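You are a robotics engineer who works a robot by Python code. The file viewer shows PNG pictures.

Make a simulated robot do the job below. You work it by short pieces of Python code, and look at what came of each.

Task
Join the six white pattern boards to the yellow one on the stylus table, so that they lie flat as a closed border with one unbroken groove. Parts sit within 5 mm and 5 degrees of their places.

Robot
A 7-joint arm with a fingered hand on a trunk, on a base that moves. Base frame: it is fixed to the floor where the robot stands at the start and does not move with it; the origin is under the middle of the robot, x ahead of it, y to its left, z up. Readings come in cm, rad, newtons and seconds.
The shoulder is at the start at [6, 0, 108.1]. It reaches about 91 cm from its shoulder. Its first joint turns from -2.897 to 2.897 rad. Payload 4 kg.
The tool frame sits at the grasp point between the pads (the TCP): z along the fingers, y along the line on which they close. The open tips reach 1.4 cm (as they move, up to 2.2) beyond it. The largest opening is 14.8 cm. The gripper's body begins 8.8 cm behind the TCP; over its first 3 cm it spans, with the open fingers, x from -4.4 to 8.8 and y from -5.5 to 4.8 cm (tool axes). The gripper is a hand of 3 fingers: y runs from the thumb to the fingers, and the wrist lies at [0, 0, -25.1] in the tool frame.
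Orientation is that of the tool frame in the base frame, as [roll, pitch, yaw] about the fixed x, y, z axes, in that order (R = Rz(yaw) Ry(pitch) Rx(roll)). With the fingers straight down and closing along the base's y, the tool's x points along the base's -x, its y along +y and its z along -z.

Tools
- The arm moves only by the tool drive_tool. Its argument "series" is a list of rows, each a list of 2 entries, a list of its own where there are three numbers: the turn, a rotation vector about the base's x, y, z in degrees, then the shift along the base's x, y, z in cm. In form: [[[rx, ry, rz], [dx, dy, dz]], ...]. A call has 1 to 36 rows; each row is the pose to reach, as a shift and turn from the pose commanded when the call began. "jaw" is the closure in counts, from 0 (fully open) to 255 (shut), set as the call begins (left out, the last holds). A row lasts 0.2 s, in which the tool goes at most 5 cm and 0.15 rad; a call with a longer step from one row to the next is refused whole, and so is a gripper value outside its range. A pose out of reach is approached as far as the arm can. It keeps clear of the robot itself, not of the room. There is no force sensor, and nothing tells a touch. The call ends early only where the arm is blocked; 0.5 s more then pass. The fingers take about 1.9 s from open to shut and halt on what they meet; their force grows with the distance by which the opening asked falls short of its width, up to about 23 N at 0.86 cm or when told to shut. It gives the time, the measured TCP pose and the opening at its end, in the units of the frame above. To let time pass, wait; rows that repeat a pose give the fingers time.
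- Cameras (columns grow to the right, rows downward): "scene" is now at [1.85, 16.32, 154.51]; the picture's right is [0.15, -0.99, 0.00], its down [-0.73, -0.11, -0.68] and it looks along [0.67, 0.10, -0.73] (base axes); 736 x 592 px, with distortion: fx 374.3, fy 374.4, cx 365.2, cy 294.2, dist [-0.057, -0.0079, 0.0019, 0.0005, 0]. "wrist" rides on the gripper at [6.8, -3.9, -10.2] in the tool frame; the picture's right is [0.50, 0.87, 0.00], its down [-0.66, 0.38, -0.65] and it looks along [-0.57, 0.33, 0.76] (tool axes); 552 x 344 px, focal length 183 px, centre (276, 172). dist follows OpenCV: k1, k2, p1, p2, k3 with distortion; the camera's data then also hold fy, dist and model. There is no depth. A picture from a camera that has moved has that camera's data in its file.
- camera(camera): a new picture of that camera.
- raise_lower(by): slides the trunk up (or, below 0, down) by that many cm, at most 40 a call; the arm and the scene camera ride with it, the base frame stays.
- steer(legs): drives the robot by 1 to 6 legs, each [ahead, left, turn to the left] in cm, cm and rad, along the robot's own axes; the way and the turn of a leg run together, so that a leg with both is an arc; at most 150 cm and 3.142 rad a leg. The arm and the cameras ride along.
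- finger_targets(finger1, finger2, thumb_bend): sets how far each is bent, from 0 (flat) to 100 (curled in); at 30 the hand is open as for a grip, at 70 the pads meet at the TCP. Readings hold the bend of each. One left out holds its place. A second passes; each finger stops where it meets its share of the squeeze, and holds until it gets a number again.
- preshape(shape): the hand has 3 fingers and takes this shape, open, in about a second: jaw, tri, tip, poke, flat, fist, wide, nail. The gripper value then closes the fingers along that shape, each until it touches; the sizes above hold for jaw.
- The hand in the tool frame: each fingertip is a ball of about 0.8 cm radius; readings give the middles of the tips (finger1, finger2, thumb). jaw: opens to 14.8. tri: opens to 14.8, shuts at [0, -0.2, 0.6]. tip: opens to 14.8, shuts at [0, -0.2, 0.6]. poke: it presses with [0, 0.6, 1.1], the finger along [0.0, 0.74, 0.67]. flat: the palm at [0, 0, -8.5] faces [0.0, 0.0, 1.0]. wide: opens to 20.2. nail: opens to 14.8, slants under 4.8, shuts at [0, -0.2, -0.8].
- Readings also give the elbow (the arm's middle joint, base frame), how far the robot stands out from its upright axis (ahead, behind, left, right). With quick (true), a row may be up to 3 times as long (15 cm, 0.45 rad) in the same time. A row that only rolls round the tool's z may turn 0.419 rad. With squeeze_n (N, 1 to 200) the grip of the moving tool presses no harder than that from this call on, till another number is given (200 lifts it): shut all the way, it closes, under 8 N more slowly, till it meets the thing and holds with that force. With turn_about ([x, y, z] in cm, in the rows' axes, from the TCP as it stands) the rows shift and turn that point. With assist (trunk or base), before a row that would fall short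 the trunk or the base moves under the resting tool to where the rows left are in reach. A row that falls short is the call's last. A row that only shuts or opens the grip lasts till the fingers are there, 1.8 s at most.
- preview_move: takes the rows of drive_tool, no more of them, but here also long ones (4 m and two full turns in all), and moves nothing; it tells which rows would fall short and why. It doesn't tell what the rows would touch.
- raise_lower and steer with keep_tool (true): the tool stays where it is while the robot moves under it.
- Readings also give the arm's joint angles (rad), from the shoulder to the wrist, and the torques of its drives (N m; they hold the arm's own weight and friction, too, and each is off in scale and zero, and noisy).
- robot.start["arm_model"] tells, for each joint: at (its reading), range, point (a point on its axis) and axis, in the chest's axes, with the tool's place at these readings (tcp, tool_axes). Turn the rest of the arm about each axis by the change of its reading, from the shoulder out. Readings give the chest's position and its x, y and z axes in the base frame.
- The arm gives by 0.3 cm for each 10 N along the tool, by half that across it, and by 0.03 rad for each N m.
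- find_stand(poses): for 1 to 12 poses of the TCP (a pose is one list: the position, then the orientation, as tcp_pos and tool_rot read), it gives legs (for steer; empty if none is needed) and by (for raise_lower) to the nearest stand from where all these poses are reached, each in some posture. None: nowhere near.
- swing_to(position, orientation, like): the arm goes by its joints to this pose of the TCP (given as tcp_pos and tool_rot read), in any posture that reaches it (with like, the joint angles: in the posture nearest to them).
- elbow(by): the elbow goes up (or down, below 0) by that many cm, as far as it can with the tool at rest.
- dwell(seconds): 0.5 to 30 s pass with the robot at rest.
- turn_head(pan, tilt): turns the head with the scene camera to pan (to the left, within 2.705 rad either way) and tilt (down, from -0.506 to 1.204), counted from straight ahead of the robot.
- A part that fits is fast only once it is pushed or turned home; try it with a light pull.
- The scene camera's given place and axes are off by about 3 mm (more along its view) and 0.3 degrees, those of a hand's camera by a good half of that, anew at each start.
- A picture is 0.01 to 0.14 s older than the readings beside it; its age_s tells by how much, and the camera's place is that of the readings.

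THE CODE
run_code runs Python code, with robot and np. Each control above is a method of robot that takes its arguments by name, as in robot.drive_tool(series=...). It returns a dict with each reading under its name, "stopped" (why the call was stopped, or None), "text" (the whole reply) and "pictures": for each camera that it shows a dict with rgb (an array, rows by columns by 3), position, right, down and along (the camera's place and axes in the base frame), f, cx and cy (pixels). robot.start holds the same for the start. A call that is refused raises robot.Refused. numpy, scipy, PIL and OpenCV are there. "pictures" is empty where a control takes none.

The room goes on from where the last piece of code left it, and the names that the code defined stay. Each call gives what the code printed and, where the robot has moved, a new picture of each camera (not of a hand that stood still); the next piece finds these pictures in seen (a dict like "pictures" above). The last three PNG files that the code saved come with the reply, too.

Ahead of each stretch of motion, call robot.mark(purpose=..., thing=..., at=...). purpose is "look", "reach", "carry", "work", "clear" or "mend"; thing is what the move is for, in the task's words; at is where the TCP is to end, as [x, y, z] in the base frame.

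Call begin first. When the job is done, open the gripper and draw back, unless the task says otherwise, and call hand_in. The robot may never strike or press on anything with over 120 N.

Request:
begin()

```text
The code runs in /workdir/runs/start0.
clock: 0.0
tcp_pos: [30.82, -16.28, 114.99]
tool_rot: [-3.141, 0.001, -3.141]
opening: 14.79
shape: jaw
bend: [30.0, 30.0, 30.0]
fingertips: [[7.12, 4.1, 0.62], [-7.09, 4.11, 0.63], [0.06, -8.14, 0.6]]
joint angles: [-0.147, -0.241, -0.595, 1.929, -0.136, 1.415, -1.984]
joint torques: [0.14, -2.73, 2.14, -4.65, -0.04, 0.06, 0.05]
elbow: [1.22, -2.77, 141.49]
trunk travel left (down, up): [-51.6, 7.4]
robot x, y, heading: [0.02, -0.24, -0.003]
stands out: [39.1, 28.5, 33.7, 26.1]
chest position: [-0.03, 0.02, 107.95]
chest axes: [[1.0, 0.0, 0.0], [0.0, 1.0, 0.0], [0.0, 0.0, 1.0]]
head pan, tilt: [0.155, 0.826]
at 0 s; pictures: scene, wrist
```

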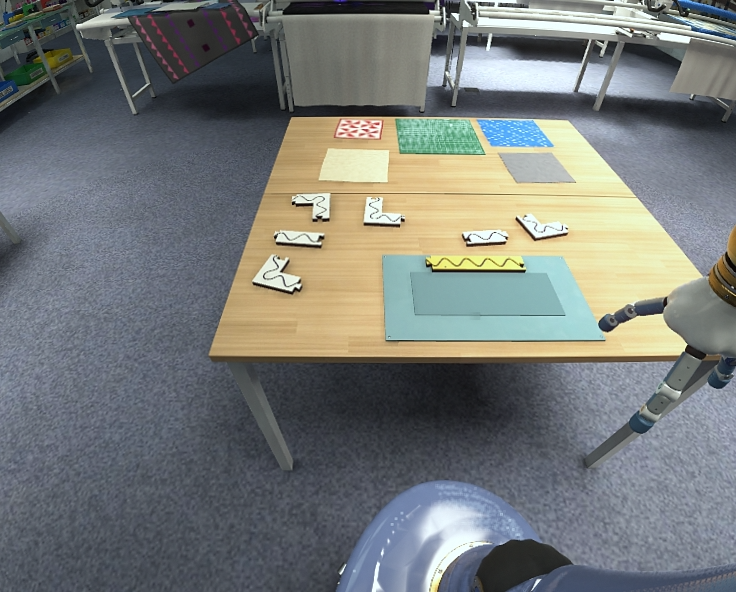

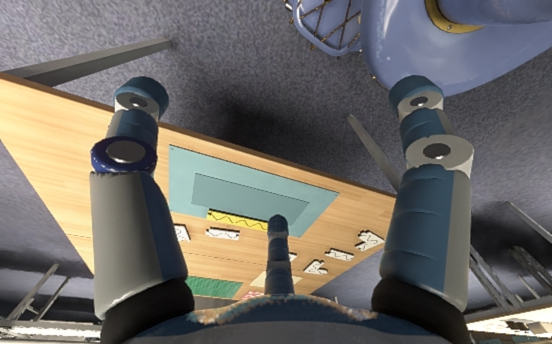

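```python
import cv2, os
from PIL import Image
st=robot.start
print(st.keys())
print(st['text'])
for k,v in st['pictures'].items():
    print(k,{a:b for a,b in v.items() if a!='rgb'})
print(st['arm_model'])
im=st['pictures']['scene']['rgb']
Image.fromarray(im[170:360,230:620]).resize((1560,760),Image.LANCZOS).save('a.png')
print(os.listdir('.'))
```

```text
dict_keys(['stopped', 'text', 'clock', 'tcp_pos', 'tool_rot', 'opening', 'shape', 'bend', 'fingertips', 'joint angles', 'joint torques', 'elbow', 'trunk travel left (down, up)', 'robot x, y, heading', 'stands out', 'chest position', 'chest axes', 'head pan, tilt', 'pictures', 'arm_model'])
clock: 0.0
tcp_pos: [30.82, -16.28, 114.99]
tool_rot: [-3.141, 0.001, -3.141]
opening: 14.79
shape: jaw
bend: [30.0, 30.0, 30.0]
fingertips: [[7.12, 4.1, 0.62], [-7.09, 4.11, 0.63], [0.06, -8.14, 0.6]]
joint angles: [-0.147, -0.241, -0.595, 1.929, -0.136, 1.415, -1.984]
joint torques: [0.14, -2.73, 2.14, -4.65, -0.04, 0.06, 0.05]
elbow: [1.22, -2.77, 141.49]
trunk travel left (down, up): [-51.6, 7.4]
robot x, y, heading: [0.02, -0.24, -0.003]
stands out: [39.1, 28.5, 33.7, 26.1]
chest position: [-0.03, 0.02, 107.95]
chest axes: [[1.0, 0.0, 0.0], [0.0, 1.0, 0.0], [0.0, 0.0, 1.0]]
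head pan, tilt: [0.155, 0.826]
scene {'position': array([  1.85,  16.32, 154.51]), 'right': array([ 0.1541, -0.9881,  0.    ]), 'down': array([-0.7258, -0.1132, -0.6785]), 'along': array([ 0.6704,  0.1045, -0.7346]), 'f': 374.3, 'cx': 365.2, 'cy': 294.2, 'fy': 374.4, 'dist': array([-0.057 , -0.0079,  0.0019,  0.0005,  0.    ]), 'model': 'radial', 'age_s': 0.02}
wrist {'position': array([ 24.11, -20.1 , 125.36]), 'right': array([-0.4993,  0.8664,  0.0024]), 'down': array([0.6568, 0.3767, 0.6532]), 'along': array([ 0.5651,  0.3277, -0.7572]), 'f': 182.8, 'cx': 276.0, 'cy': 172.0, 'age_s': 0.034}
{'at': [-0.14678, -0.24086, -0.59516, 1.92876, -0.13579, 1.41494, -1.98444], 'range': [[-2.86234, 2.86234], [-1.46608, 2.05949], [-2.56563, 2.56563], [0.03491, 2.56563], [-2.86234, 2.86234], [-2.00713, 2.00713], [-3.00197, 3.00197]], 'point': [[6.0, 0.0, -16.17], [6.0, 0.0, 0.02], [3.62, -0.36, 9.83], [1.26, -2.77, 33.43], [10.94, -7.56, 35.4], [30.83, -16.29, 31.98], [30.83, -16.29, 24.98]], 'axis': [[0.0, 0.0, -1.0], [-0.1462, 0.9893, 0.0], [-0.236, -0.0349, 0.9711], [0.4175, 0.8988, 0.1338], [0.9045, -0.3971, -0.1552], [0.402, 0.9156, 0.0001], [0.0, 0.0001, -1.0]], 'slides': [False, False, False, False, False, False, False], 'tcp': [30.83, -16.29, 6.91], 'tool_axes': [[-1.0, 0.0, 0.0], [0.0, 1.0, 0.0001], [0.0, 0.0001, -1.0]]}
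['now.json', '.link', '.new', 'a.png', '.mark', '.shown', 'printed.txt', 'pics']
at 0 s; pictures: a.png
```

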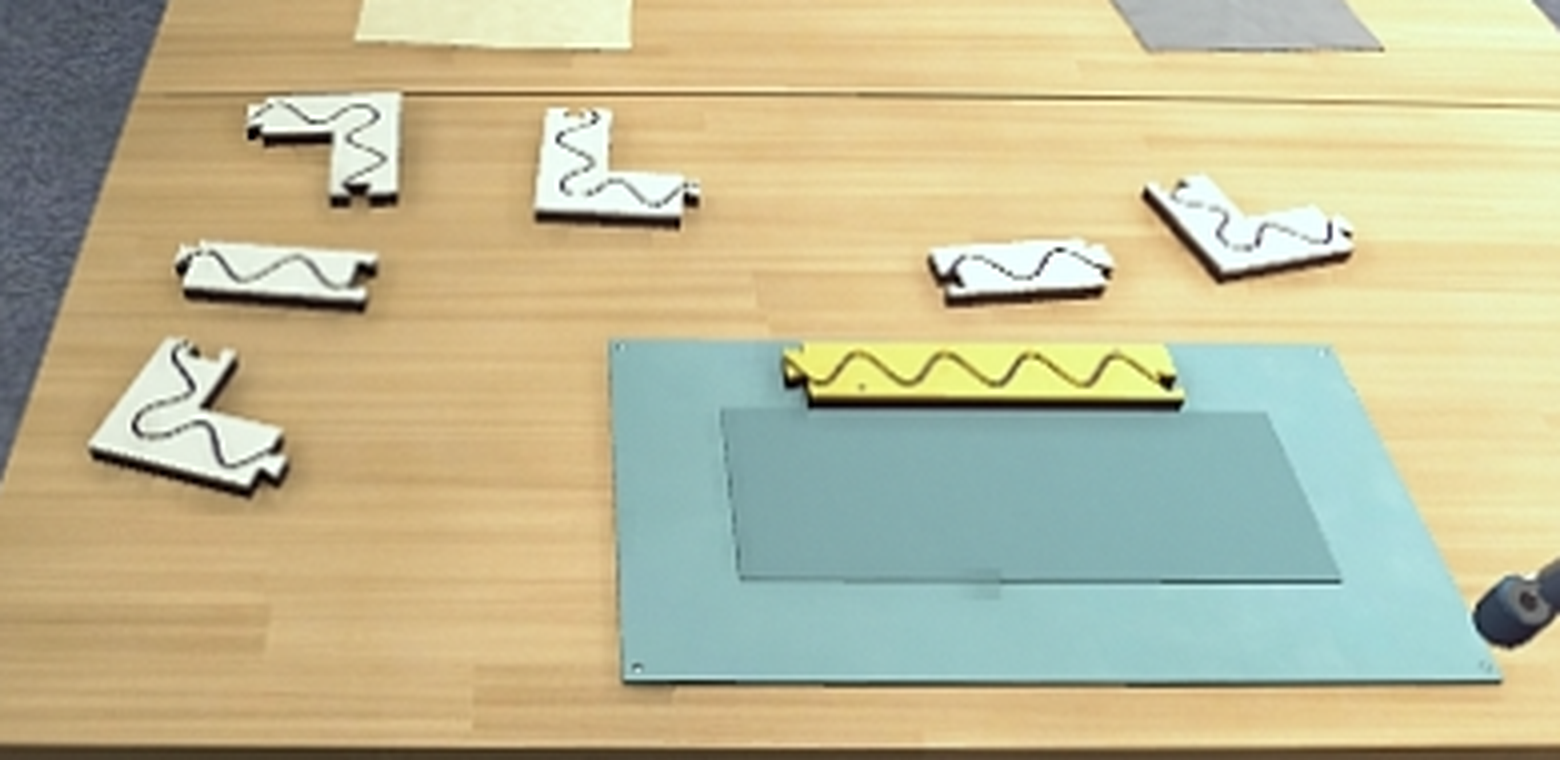

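```python
def ray(c,u,v):
    K=np.array([[c['f'],0,c['cx']],[0,c.get('fy',c['f']),c['cy']],[0,0,1.]])
    d=c.get('dist',None)
    if d is None: x=(u-c['cx'])/c['f']; y=(v-c['cy'])/c['f']
    else:
        x,y=cv2.undistortPointsIter(np.array([[[u,v]]],float),K,np.array(d,float),None,None,(3,50,1e-9))[0,0]
    r=x*c['right']+y*c['down']+c['along']
    return r/np.linalg.norm(r)
def onz(c,u,v,z):
    r=ray(c,u,v); t=(z-c['position'][2])/r[2]; return c['position']+t*r
def proj(c,P):
    P=np.atleast_2d(np.array(P,float))-c['position']
    x=P@c['right']/(P@c['along']); y=P@c['down']/(P@c['along'])
    d=c.get('dist',None)
    if d is not None:
        k1,k2,p1,p2,k3=d; r2=x*x+y*y; g=1+k1*r2+k2*r2**2+k3*r2**3
        x,y=x*g+2*p1*x*y+p2*(r2+2*x*x), y*g+p1*(r2+2*y*y)+2*p2*x*y
    return np.stack([c['f']*x+c['cx'],c.get('fy',c['f'])*y+c['cy']],-1)
def tri(obs):
    A=np.zeros((3,3));b=np.zeros(3)
    for c,u,v in obs:
        r=ray(c,u,v);M=np.eye(3)-np.outer(r,r);A+=M;b+=M@c['position']
    P=np.linalg.solve(A,b)
    return P,[np.round(proj(c,P)[0]-[u,v],1) for c,u,v in obs]
S0=st['pictures']['scene'];W0=st['pictures']['wrist']
Image.fromarray(W0['rgb'][120:300,150:400]).resize((1500,1080),Image.LANCZOS).save('a.png')
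print(tri([(S0,385.5,340),(W0,339,192.5)]))
print(tri([(S0,604.5,340),(W0,168.5,145)]))
```

```text
(array([51.82907482, 19.46038317, 85.01858596]), [array([-0. ,  0.6]), array([-0.2,  0.4])])
(array([ 60.14763845, -31.35449557,  84.64698222]), [array([ 0.2, -0.7]), array([ 0.4, -0.6])])
at 0 s; pictures: a.png
```

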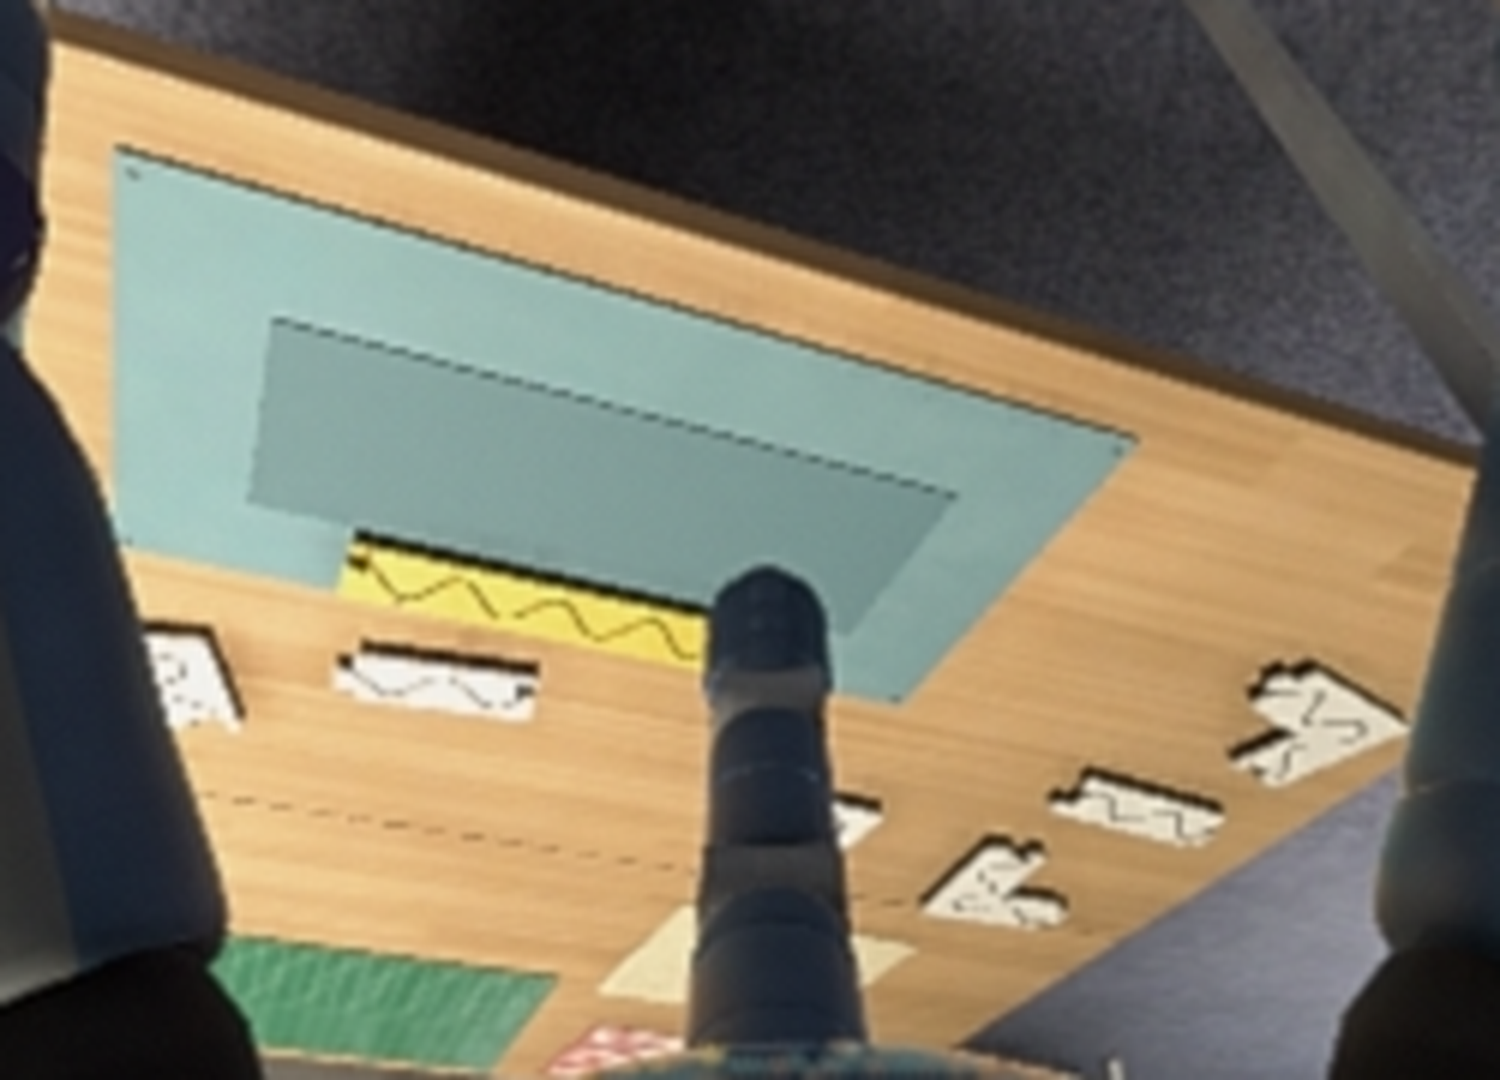

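```python
def ortho(c,z,x0,x1,y0,y1,ppc=12,grid=5,name=None,interp=cv2.INTER_CUBIC):
    # up = +x, left = +y
    H=int((x1-x0)*ppc);W=int((y1-y0)*ppc)
    xs=x1-(np.arange(H)+.5)/ppc; ys=y1-(np.arange(W)+.5)/ppc
    X,Y=np.meshgrid(xs,ys,indexing='ij')
    uv=proj(c,np.stack([X.ravel(),Y.ravel(),np.full(X.size,z)],1)).reshape(H,W,2).astype(np.float32)
    o=cv2.remap(c['rgb'],uv[...,0],uv[...,1],interp)
    if grid:
        o=o.copy()
        for x in np.arange(np.ceil(x0/grid)*grid,x1,grid):
            r=int((x1-x)*ppc); cv2.line(o,(0,r),(12,r),(255,0,0),1); cv2.putText(o,'%g'%x,(14,r+4),0,.4,(255,0,0),1)
            for y in np.arange(np.ceil(y0/grid)*grid,y1,grid):
                cv2.circle(o,(int((y1-y)*ppc),r),1,(255,0,0),-1)
        for y in np.arange(np.ceil(y0/grid)*grid,y1,grid):
            cc=int((y1-y)*ppc); cv2.line(o,(cc,0),(cc,12),(255,0,0),1); cv2.putText(o,'%g'%y,(cc-8,24),0,.4,(255,0,0),1)
    if name: Image.fromarray(o).save(name)
    return o
_=ortho(S0,86,38,120,-45,70,13,name='a.png')
```

```text
at 0 s; pictures: a.png
```

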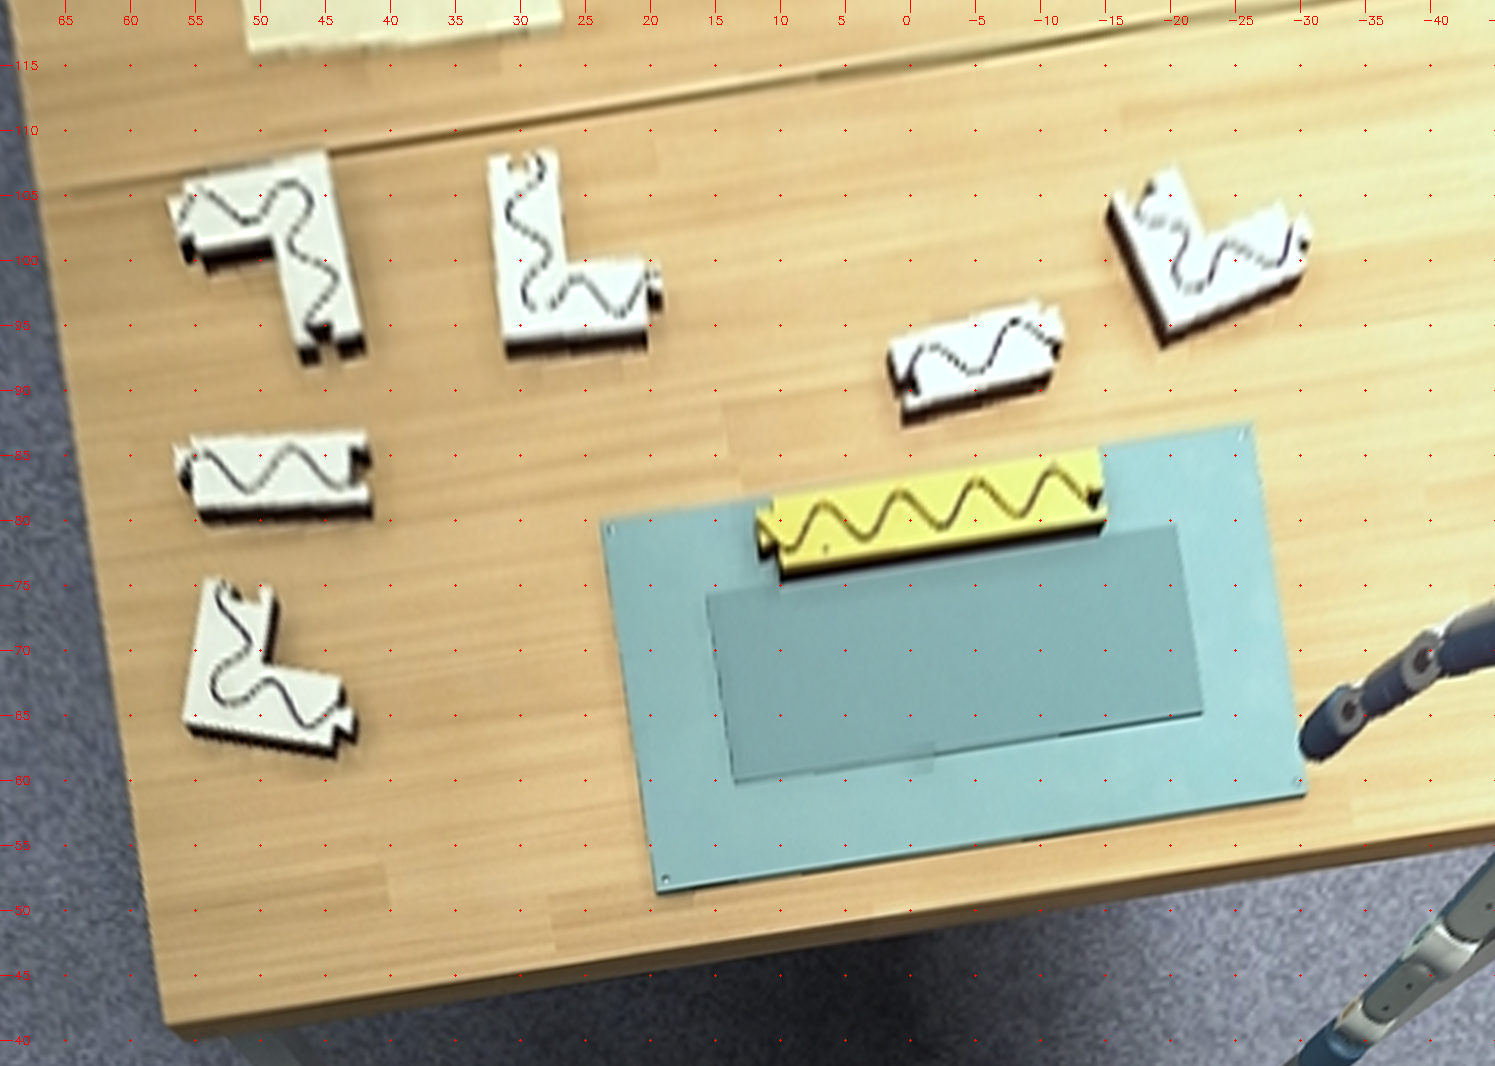

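```python
Image.fromarray(W0['rgb']).resize((1656,1032),Image.LANCZOS).save('a.png')
Image.fromarray(S0['rgb']).resize((1472,1184),Image.LANCZOS).save('b.png')
pi=np.pi
def show(r):
    print(r['text'])
for P in [[100,45.5,86],[97,24,86],[100,-24,86],[84,48,86],[66,48,86],[58,0,86]]:
    r=robot.find_stand(poses=[P+[pi,0,pi]]); print(P,r['text'])
r=robot.find_stand(poses=[P+[pi,0,pi] for P in [[100,45.5,86],[97,24,86],[84,48,86],[66,48,86],[58,0,86],[80,-20,86],[78,14,86]]]); print(r['text'])
r=robot.find_stand(poses=[P+[pi,0,pi] for P in [[100,45.5,86],[97,24,86],[100,-24,86],[84,48,86],[66,48,86],[58,0,86],[80,-20,86],[78,14,86]]]); print(r['text'])
```

```text
[100, 45.5, 86] legs: [[52.5, 22.5, 0.0], [0.0, 0.0, 0.524]]
by: -20.0
[97, 24, 86] legs: [[45.0, 15.0, 0.0]]
by: -20.0
[100, -24, 86] legs: [[52.5, -22.5, 0.0]]
by: -20.0
[84, 48, 86] legs: [[37.5, 22.5, 0.0]]
by: -20.0
[66, 48, 86] legs: [[15.0, 22.5, 0.0]]
by: 0.0
[58, 0, 86] legs: []
by: 0.0
legs: [[45.0, 15.0, 0.0]]
by: -20.0
legs: None
by: None
at 0 s; pictures: scene, wrist, a.png, b.png
```

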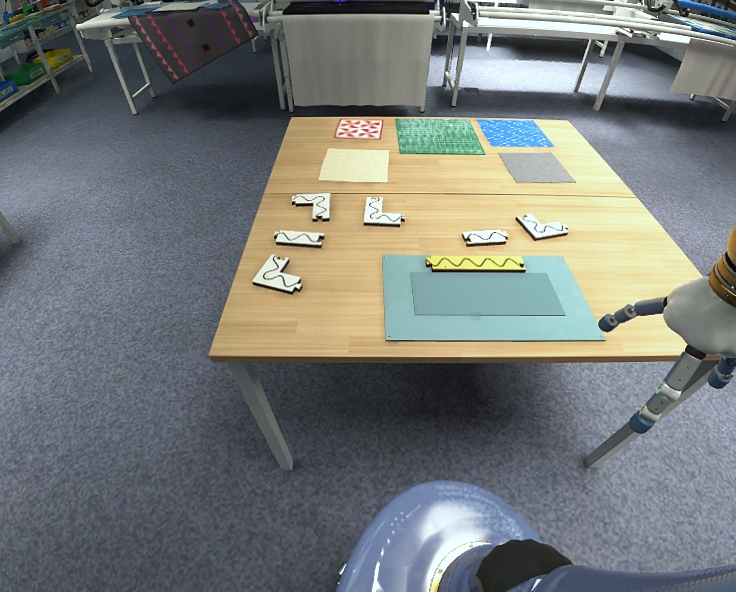

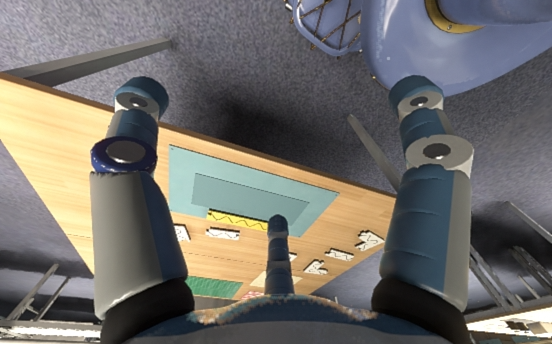

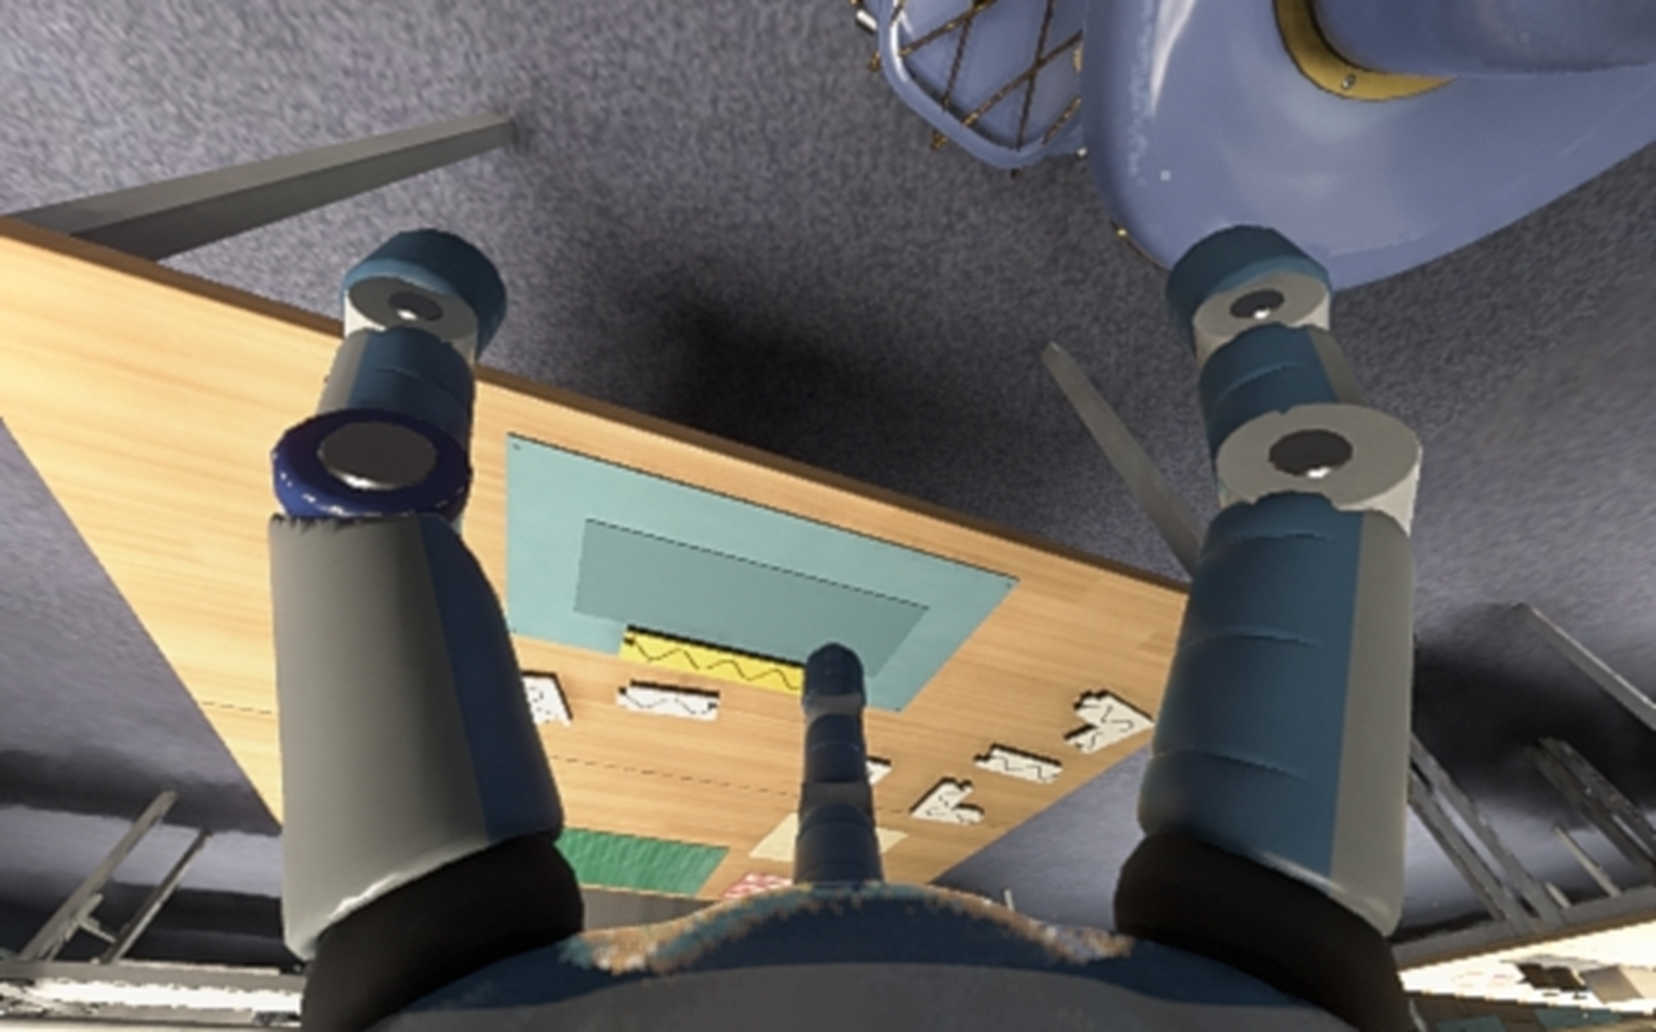

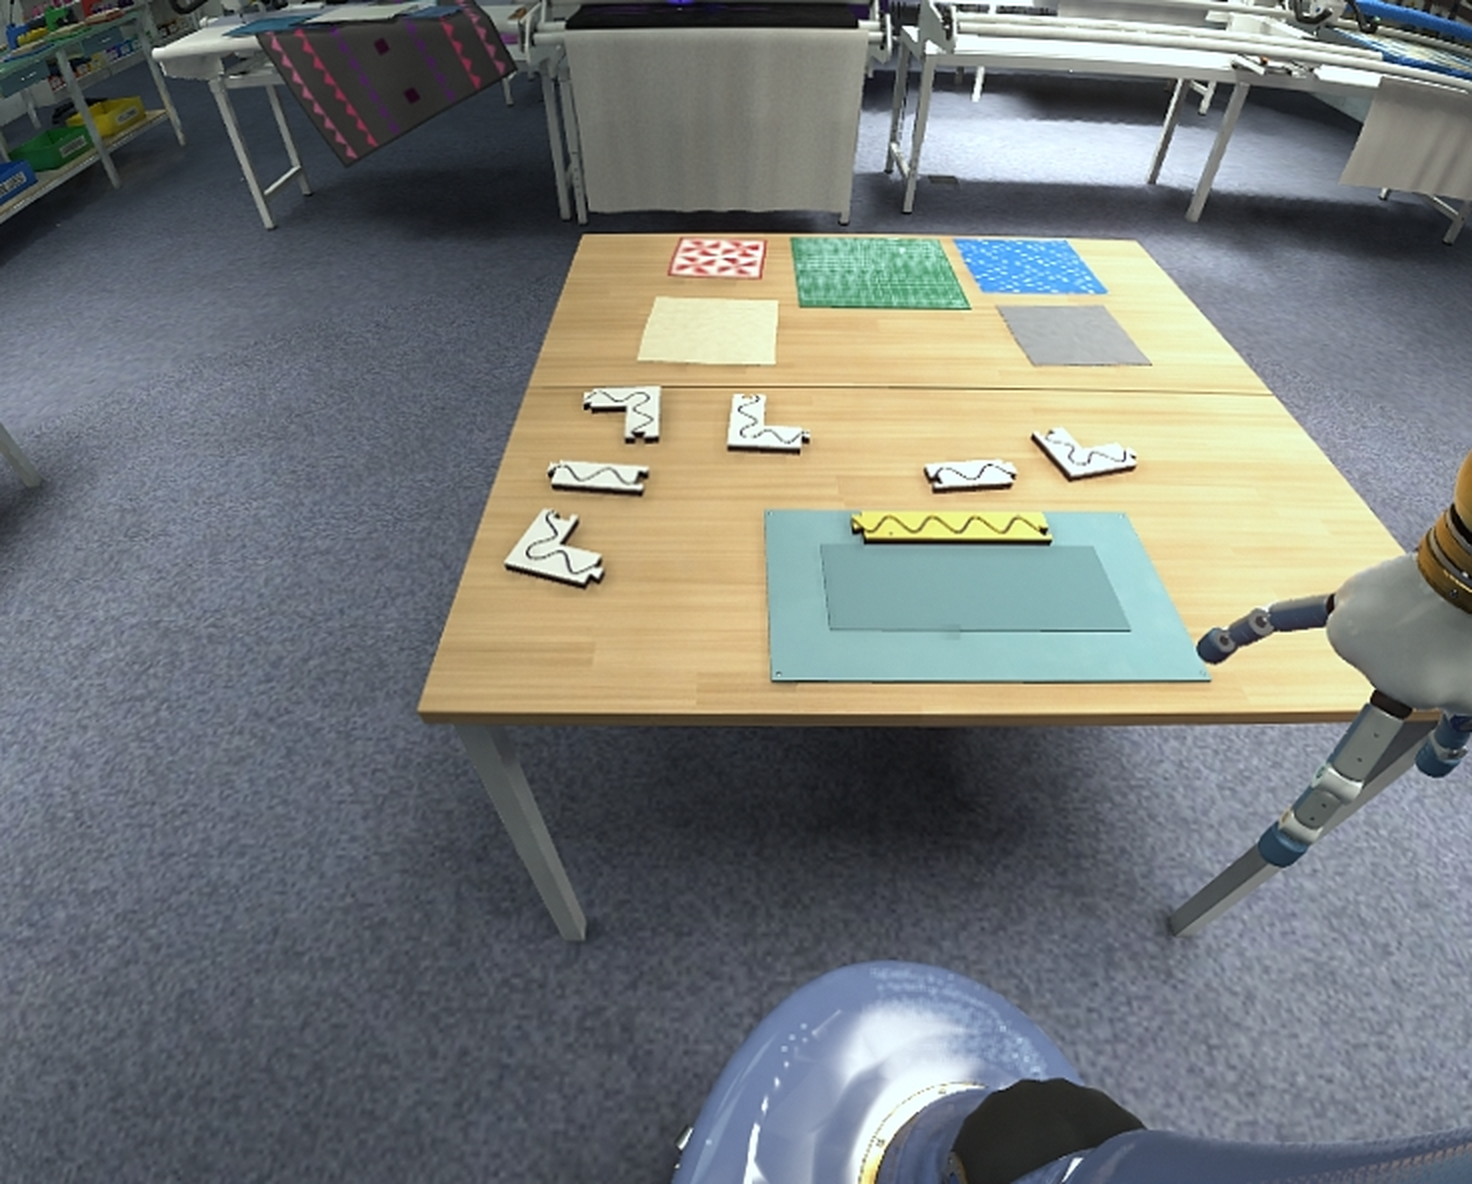

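```python
cen={'A':(100,49.5),'B':(101,26),'C':(68.5,49.5),'D':(100,-23),'E':(83.5,49),'F':(92,-5),'Yl':(80,6),'Yr':(83,-10)}
tiles=[]
for k,(x,y) in cen.items():
    o=ortho(S0,86,x-10,x+10,y-10,y+10,20,grid=0,interp=cv2.INTER_LANCZOS4).copy()
    cv2.putText(o,k,(5,25),0,.8,(255,0,0),2); tiles.append(o)
Image.fromarray(np.vstack([np.hstack(tiles[:4]),np.hstack(tiles[4:])])).save('a.png')
for p in [(210,357),(290,117.5),(568,121),(264,193),(637,197)]: print('tab',p,onz(S0,*p,84.6).round(1))
for p in [(286,470),(293,470),(587,467),(596,467)]: print('foot',p,onz(S0,*p,0).round(1))
for z in (80,85,90):
    print(z,[onz(S0,*p,z)[:2].round(1).tolist() for p in [(338,585),(350,550),(380,510),(410,488),(443,481),(480,490),(510,508),(540,540)]])
    print(z,[onz(W0,*p,z)[:2].round(1).tolist() for p in [(362,2),(362,50),(375,77),(390,88),(446,96),(500,77),(551,48)]])
print([onz(W0,*p,28)[:2].round(1).tolist() for p in [(292,2),(297,28),(315,48),(338,56),(360,50)]])
```

```text
tab (210, 357) [41.6 57.5 84.6]
tab (290, 117.5) [171.1  78.2  84.6]
tab (568, 121) [190.9 -51.3  84.6]
tab (264, 193) [107.1  67.9  84.6]
tab (637, 197) [126.9 -61.5  84.6]
foot (286, 470) [44.5 54.7  0. ]
foot (293, 470) [45. 52.  0.]
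foot (587, 467) [ 63.  -64.8   0. ]
foot (596, 467) [ 63.4 -68.6   0. ]
80 [[6.1, 21.5], [11.4, 20.4], [18.4, 16.2], [22.9, 11.2], [25.0, 5.2], [24.4, -1.7], [22.0, -7.0], [17.4, -11.9]]
80 [[14.8, -7.3], [20.0, -1.7], [22.2, 4.8], [22.0, 9.8], [16.5, 23.1], [8.0, 29.4], [0.2, 32.0]]
85 [[5.9, 21.1], [10.7, 20.1], [17.2, 16.2], [21.5, 11.5], [23.5, 5.9], [22.9, -0.5], [20.6, -5.5], [16.3, -10.0]]
85 [[15.8, -8.7], [20.4, -3.7], [22.4, 2.1], [22.3, 6.5], [17.3, 18.3], [9.8, 23.9], [2.8, 26.3]]
90 [[5.6, 20.8], [10.1, 19.9], [16.1, 16.2], [20.1, 11.9], [21.9, 6.7], [21.4, 0.7], [19.3, -3.9], [15.3, -8.1]]
90 [[16.8, -10.1], [20.9, -5.7], [22.6, -0.7], [22.5, 3.2], [18.2, 13.5], [11.6, 18.5], [5.4, 20.5]]
[[17.7, -16.3], [23.4, -10.1], [25.2, 0.8], [22.4, 11.7], [15.7, 18.6]]
at 0 s; pictures: a.png
```

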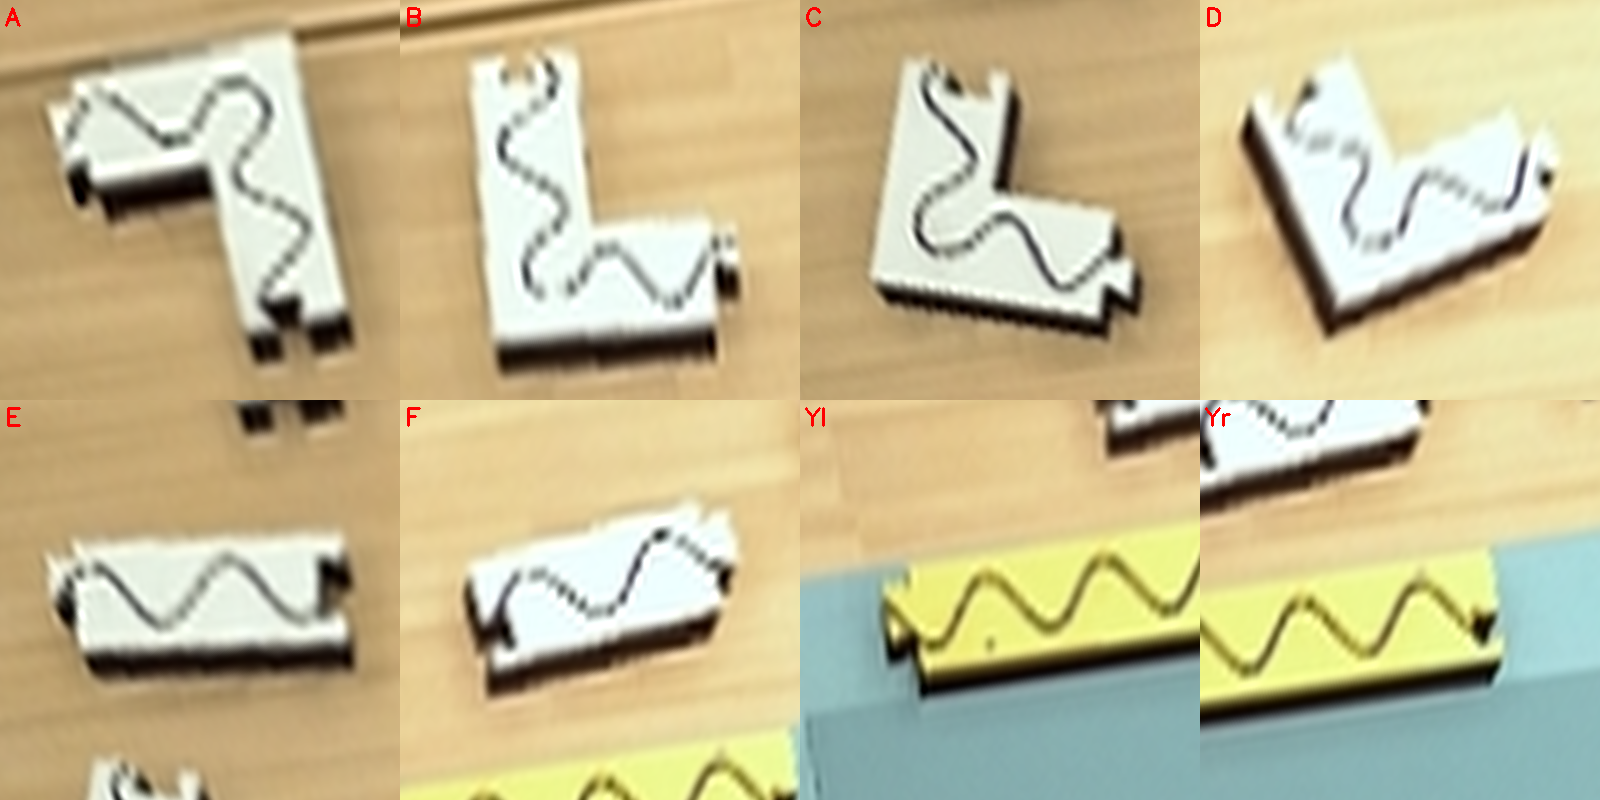

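```python
def shot(cam,n=1):
    ps=[robot.camera(camera=cam)['pictures'][cam] for _ in range(n)]
    c=dict(ps[0]); c['rgbf']=np.mean([p['rgb'].astype(np.float32) for p in ps],0); c['rgb']=np.clip(c['rgbf']+.5,0,255).astype(np.uint8)
    c['all']=ps
    return c
S1=shot('scene',6)
print([p['position'] for p in S1['all'][:3]], np.std([p['rgb'].astype(float) for p in S1['all']],0).mean())
im=S1['rgb']
tiles=[]
for k,(x,y) in cen.items():
    u,v=proj(S1,[x,y,86])[0].round().astype(int)
    o=cv2.resize(im[v-24:v+24,u-30:u+30],None,fx=7,fy=7,interpolation=cv2.INTER_NEAREST).copy()
    cv2.putText(o,k,(5,25),0,.8,(255,0,0),2); tiles.append(o)
Image.fromarray(np.vstack([np.hstack(tiles[:4]),np.hstack(tiles[4:])])).save('a.png')
```

```text
[array([  1.85,  16.32, 154.51]), array([  1.85,  16.32, 154.51]), array([  1.85,  16.32, 154.51])] 0.6600650393913511
at 0 s; pictures: a.png
```

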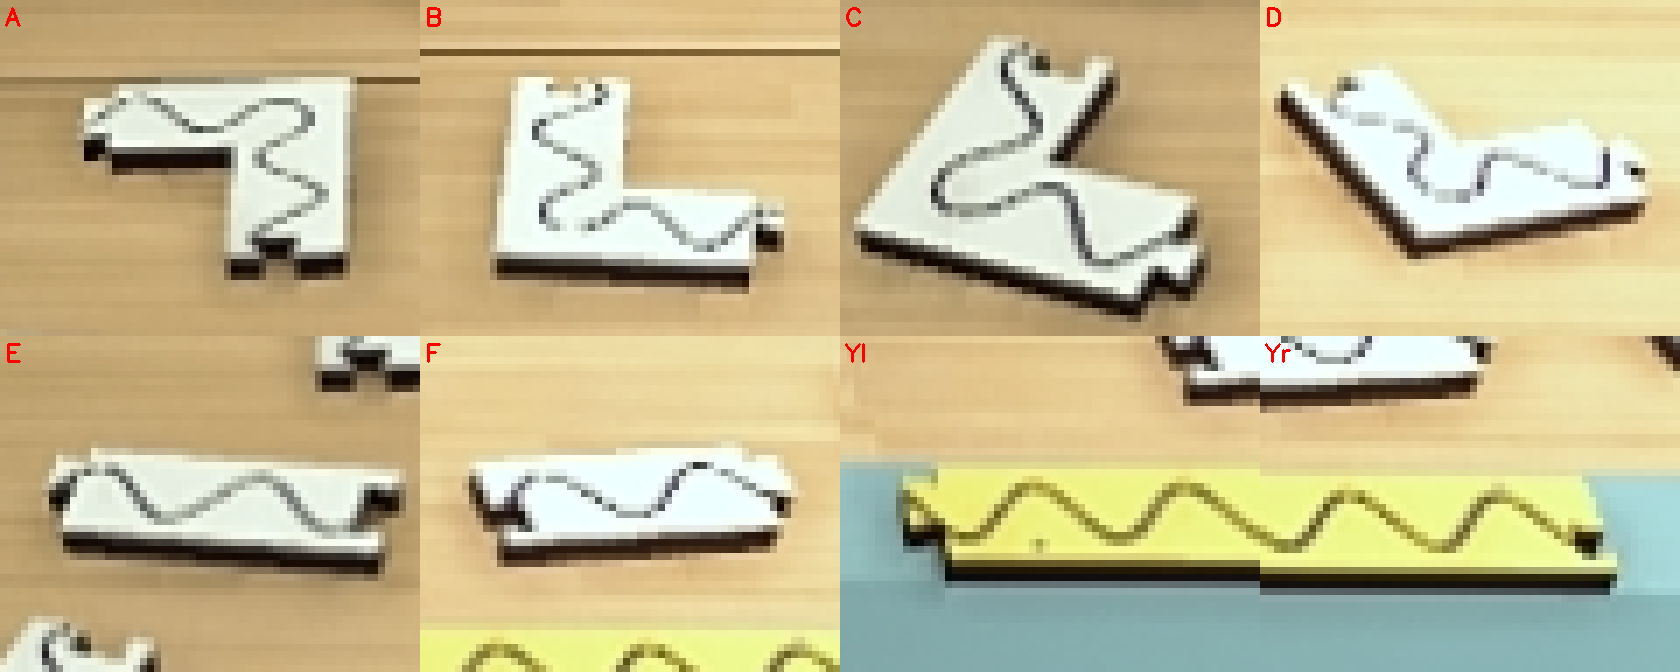

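```python
TH=0.15
def T2B(w,u): return np.array([w*np.cos(TH)-u*np.sin(TH), w*np.sin(TH)+u*np.cos(TH)])
def B2T(p): return np.array([p[0]*np.cos(TH)+p[1]*np.sin(TH), -p[0]*np.sin(TH)+p[1]*np.cos(TH)])
def R2(a): return np.array([[np.cos(a),-np.sin(a)],[np.sin(a),np.cos(a)]])
def base_of(r):
    ax=np.array(r['chest axes']); return np.array([r['chest position'][0],r['chest position'][1],np.arctan2(ax[0][1],ax[0][0])])
def leg(b0,b1):
    d=R2(-b0[2])@(np.array(b1[:2])-np.array(b0[:2])); th=b1[2]-b0[2]
    s=np.sinc(th/2/np.pi); v=R2(-th/2)@d/s
    return [float(v[0]),float(v[1]),float(th)]
goal=[*T2B(22.3,-15),TH]
L=leg([0,0,0],goal);print(goal,L)
tcp_end=np.r_[np.array(goal[:2])+R2(TH)@[30.8,-16.3],115]
robot.mark(purpose='reach',thing='white pattern boards on the stylus table',at=tcp_end.tolist())
r=robot.steer(legs=[L]); print(r['text']); last=r
```

```text
[np.float64(24.29116702507773), np.float64(-11.499095814879372), 0.15] [23.38317181190794, -13.299364447471708, 0.15]
clock: 2.4
tcp_pos: [57.51, -22.91, 115.02]
tool_rot: [3.141, -0.001, -2.992]
opening: 14.79
shape: jaw
bend: [30.0, 30.0, 30.0]
fingertips: [[7.12, 4.1, 0.62], [-7.09, 4.11, 0.63], [0.06, -8.14, 0.6]]
joint angles: [-0.147, -0.241, -0.595, 1.929, -0.136, 1.415, -1.984]
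joint torques: [0.22, -2.99, 1.95, -4.54, -0.01, 0.02, 0.04]
elbow: [26.24, -14.03, 141.64]
trunk travel left (down, up): [-51.6, 7.4]
robot x, y, heading: [24.78, -11.81, 0.153]
stands out: [39.1, 31.8, 33.7, 31.3]
chest position: [24.57, -11.38, 108.29]
chest axes: [[0.9889, 0.1489, -0.0002], [-0.1489, 0.9889, 0.0], [0.0002, 0.0, 1.0]]
head pan, tilt: [0.155, 0.826]
at 2 s; pictures: scene, wrist
```

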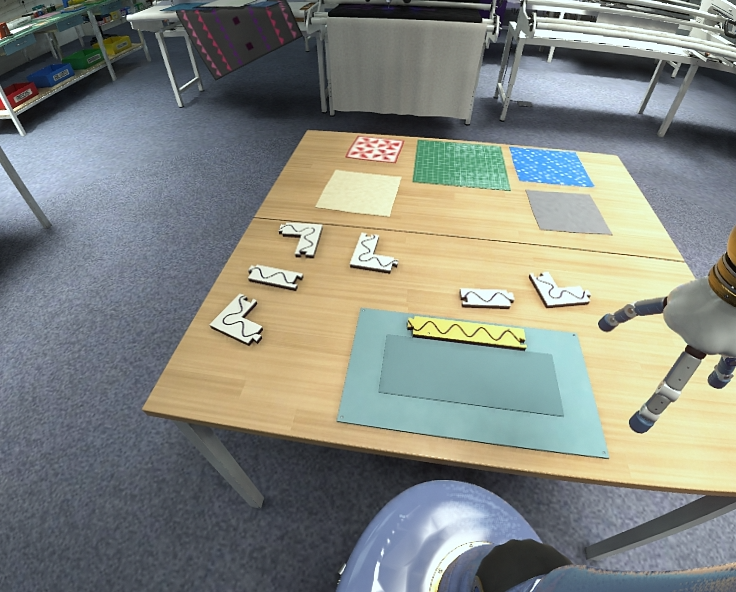

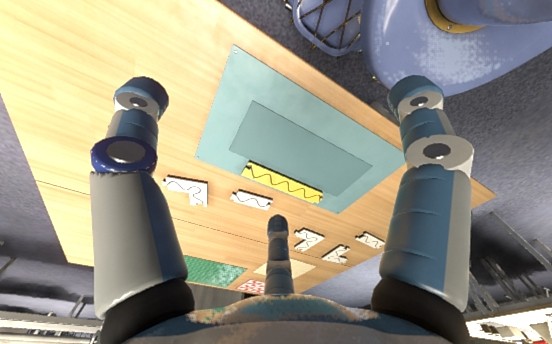

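```python
S2=shot('scene',6); W2=shot('wrist',6)
print({a:b for a,b in S2.items() if a not in('rgb','rgbf','all')})
tiles=[]
for k,(x,y) in cen.items():
    o=ortho(S2,86,x-10,x+10,y-10,y+10,20,grid=0,interp=cv2.INTER_LANCZOS4).copy()
    cv2.putText(o,k,(5,25),0,.8,(255,0,0),2); tiles.append(o)
Image.fromarray(np.vstack([np.hstack(tiles[:4]),np.hstack(tiles[4:])])).save('a.png')
_=ortho(S2,86,45,112,-38,62,15,name='b.png')
_=ortho(W2,86,45,112,-38,22,15,name='c.png')
```

```text
{'position': array([ 23.98,   4.99, 154.51]), 'right': array([ 0.2995, -0.9541,  0.    ]), 'down': array([-0.7011, -0.22  , -0.6783]), 'along': array([ 0.6472,  0.2032, -0.7348]), 'f': 374.3, 'cx': 365.2, 'cy': 294.2, 'fy': 374.4, 'dist': array([-0.057 , -0.0079,  0.0019,  0.0005,  0.    ]), 'model': 'radial', 'age_s': 0.046}
at 2 s; pictures: a.png, b.png, c.png
```

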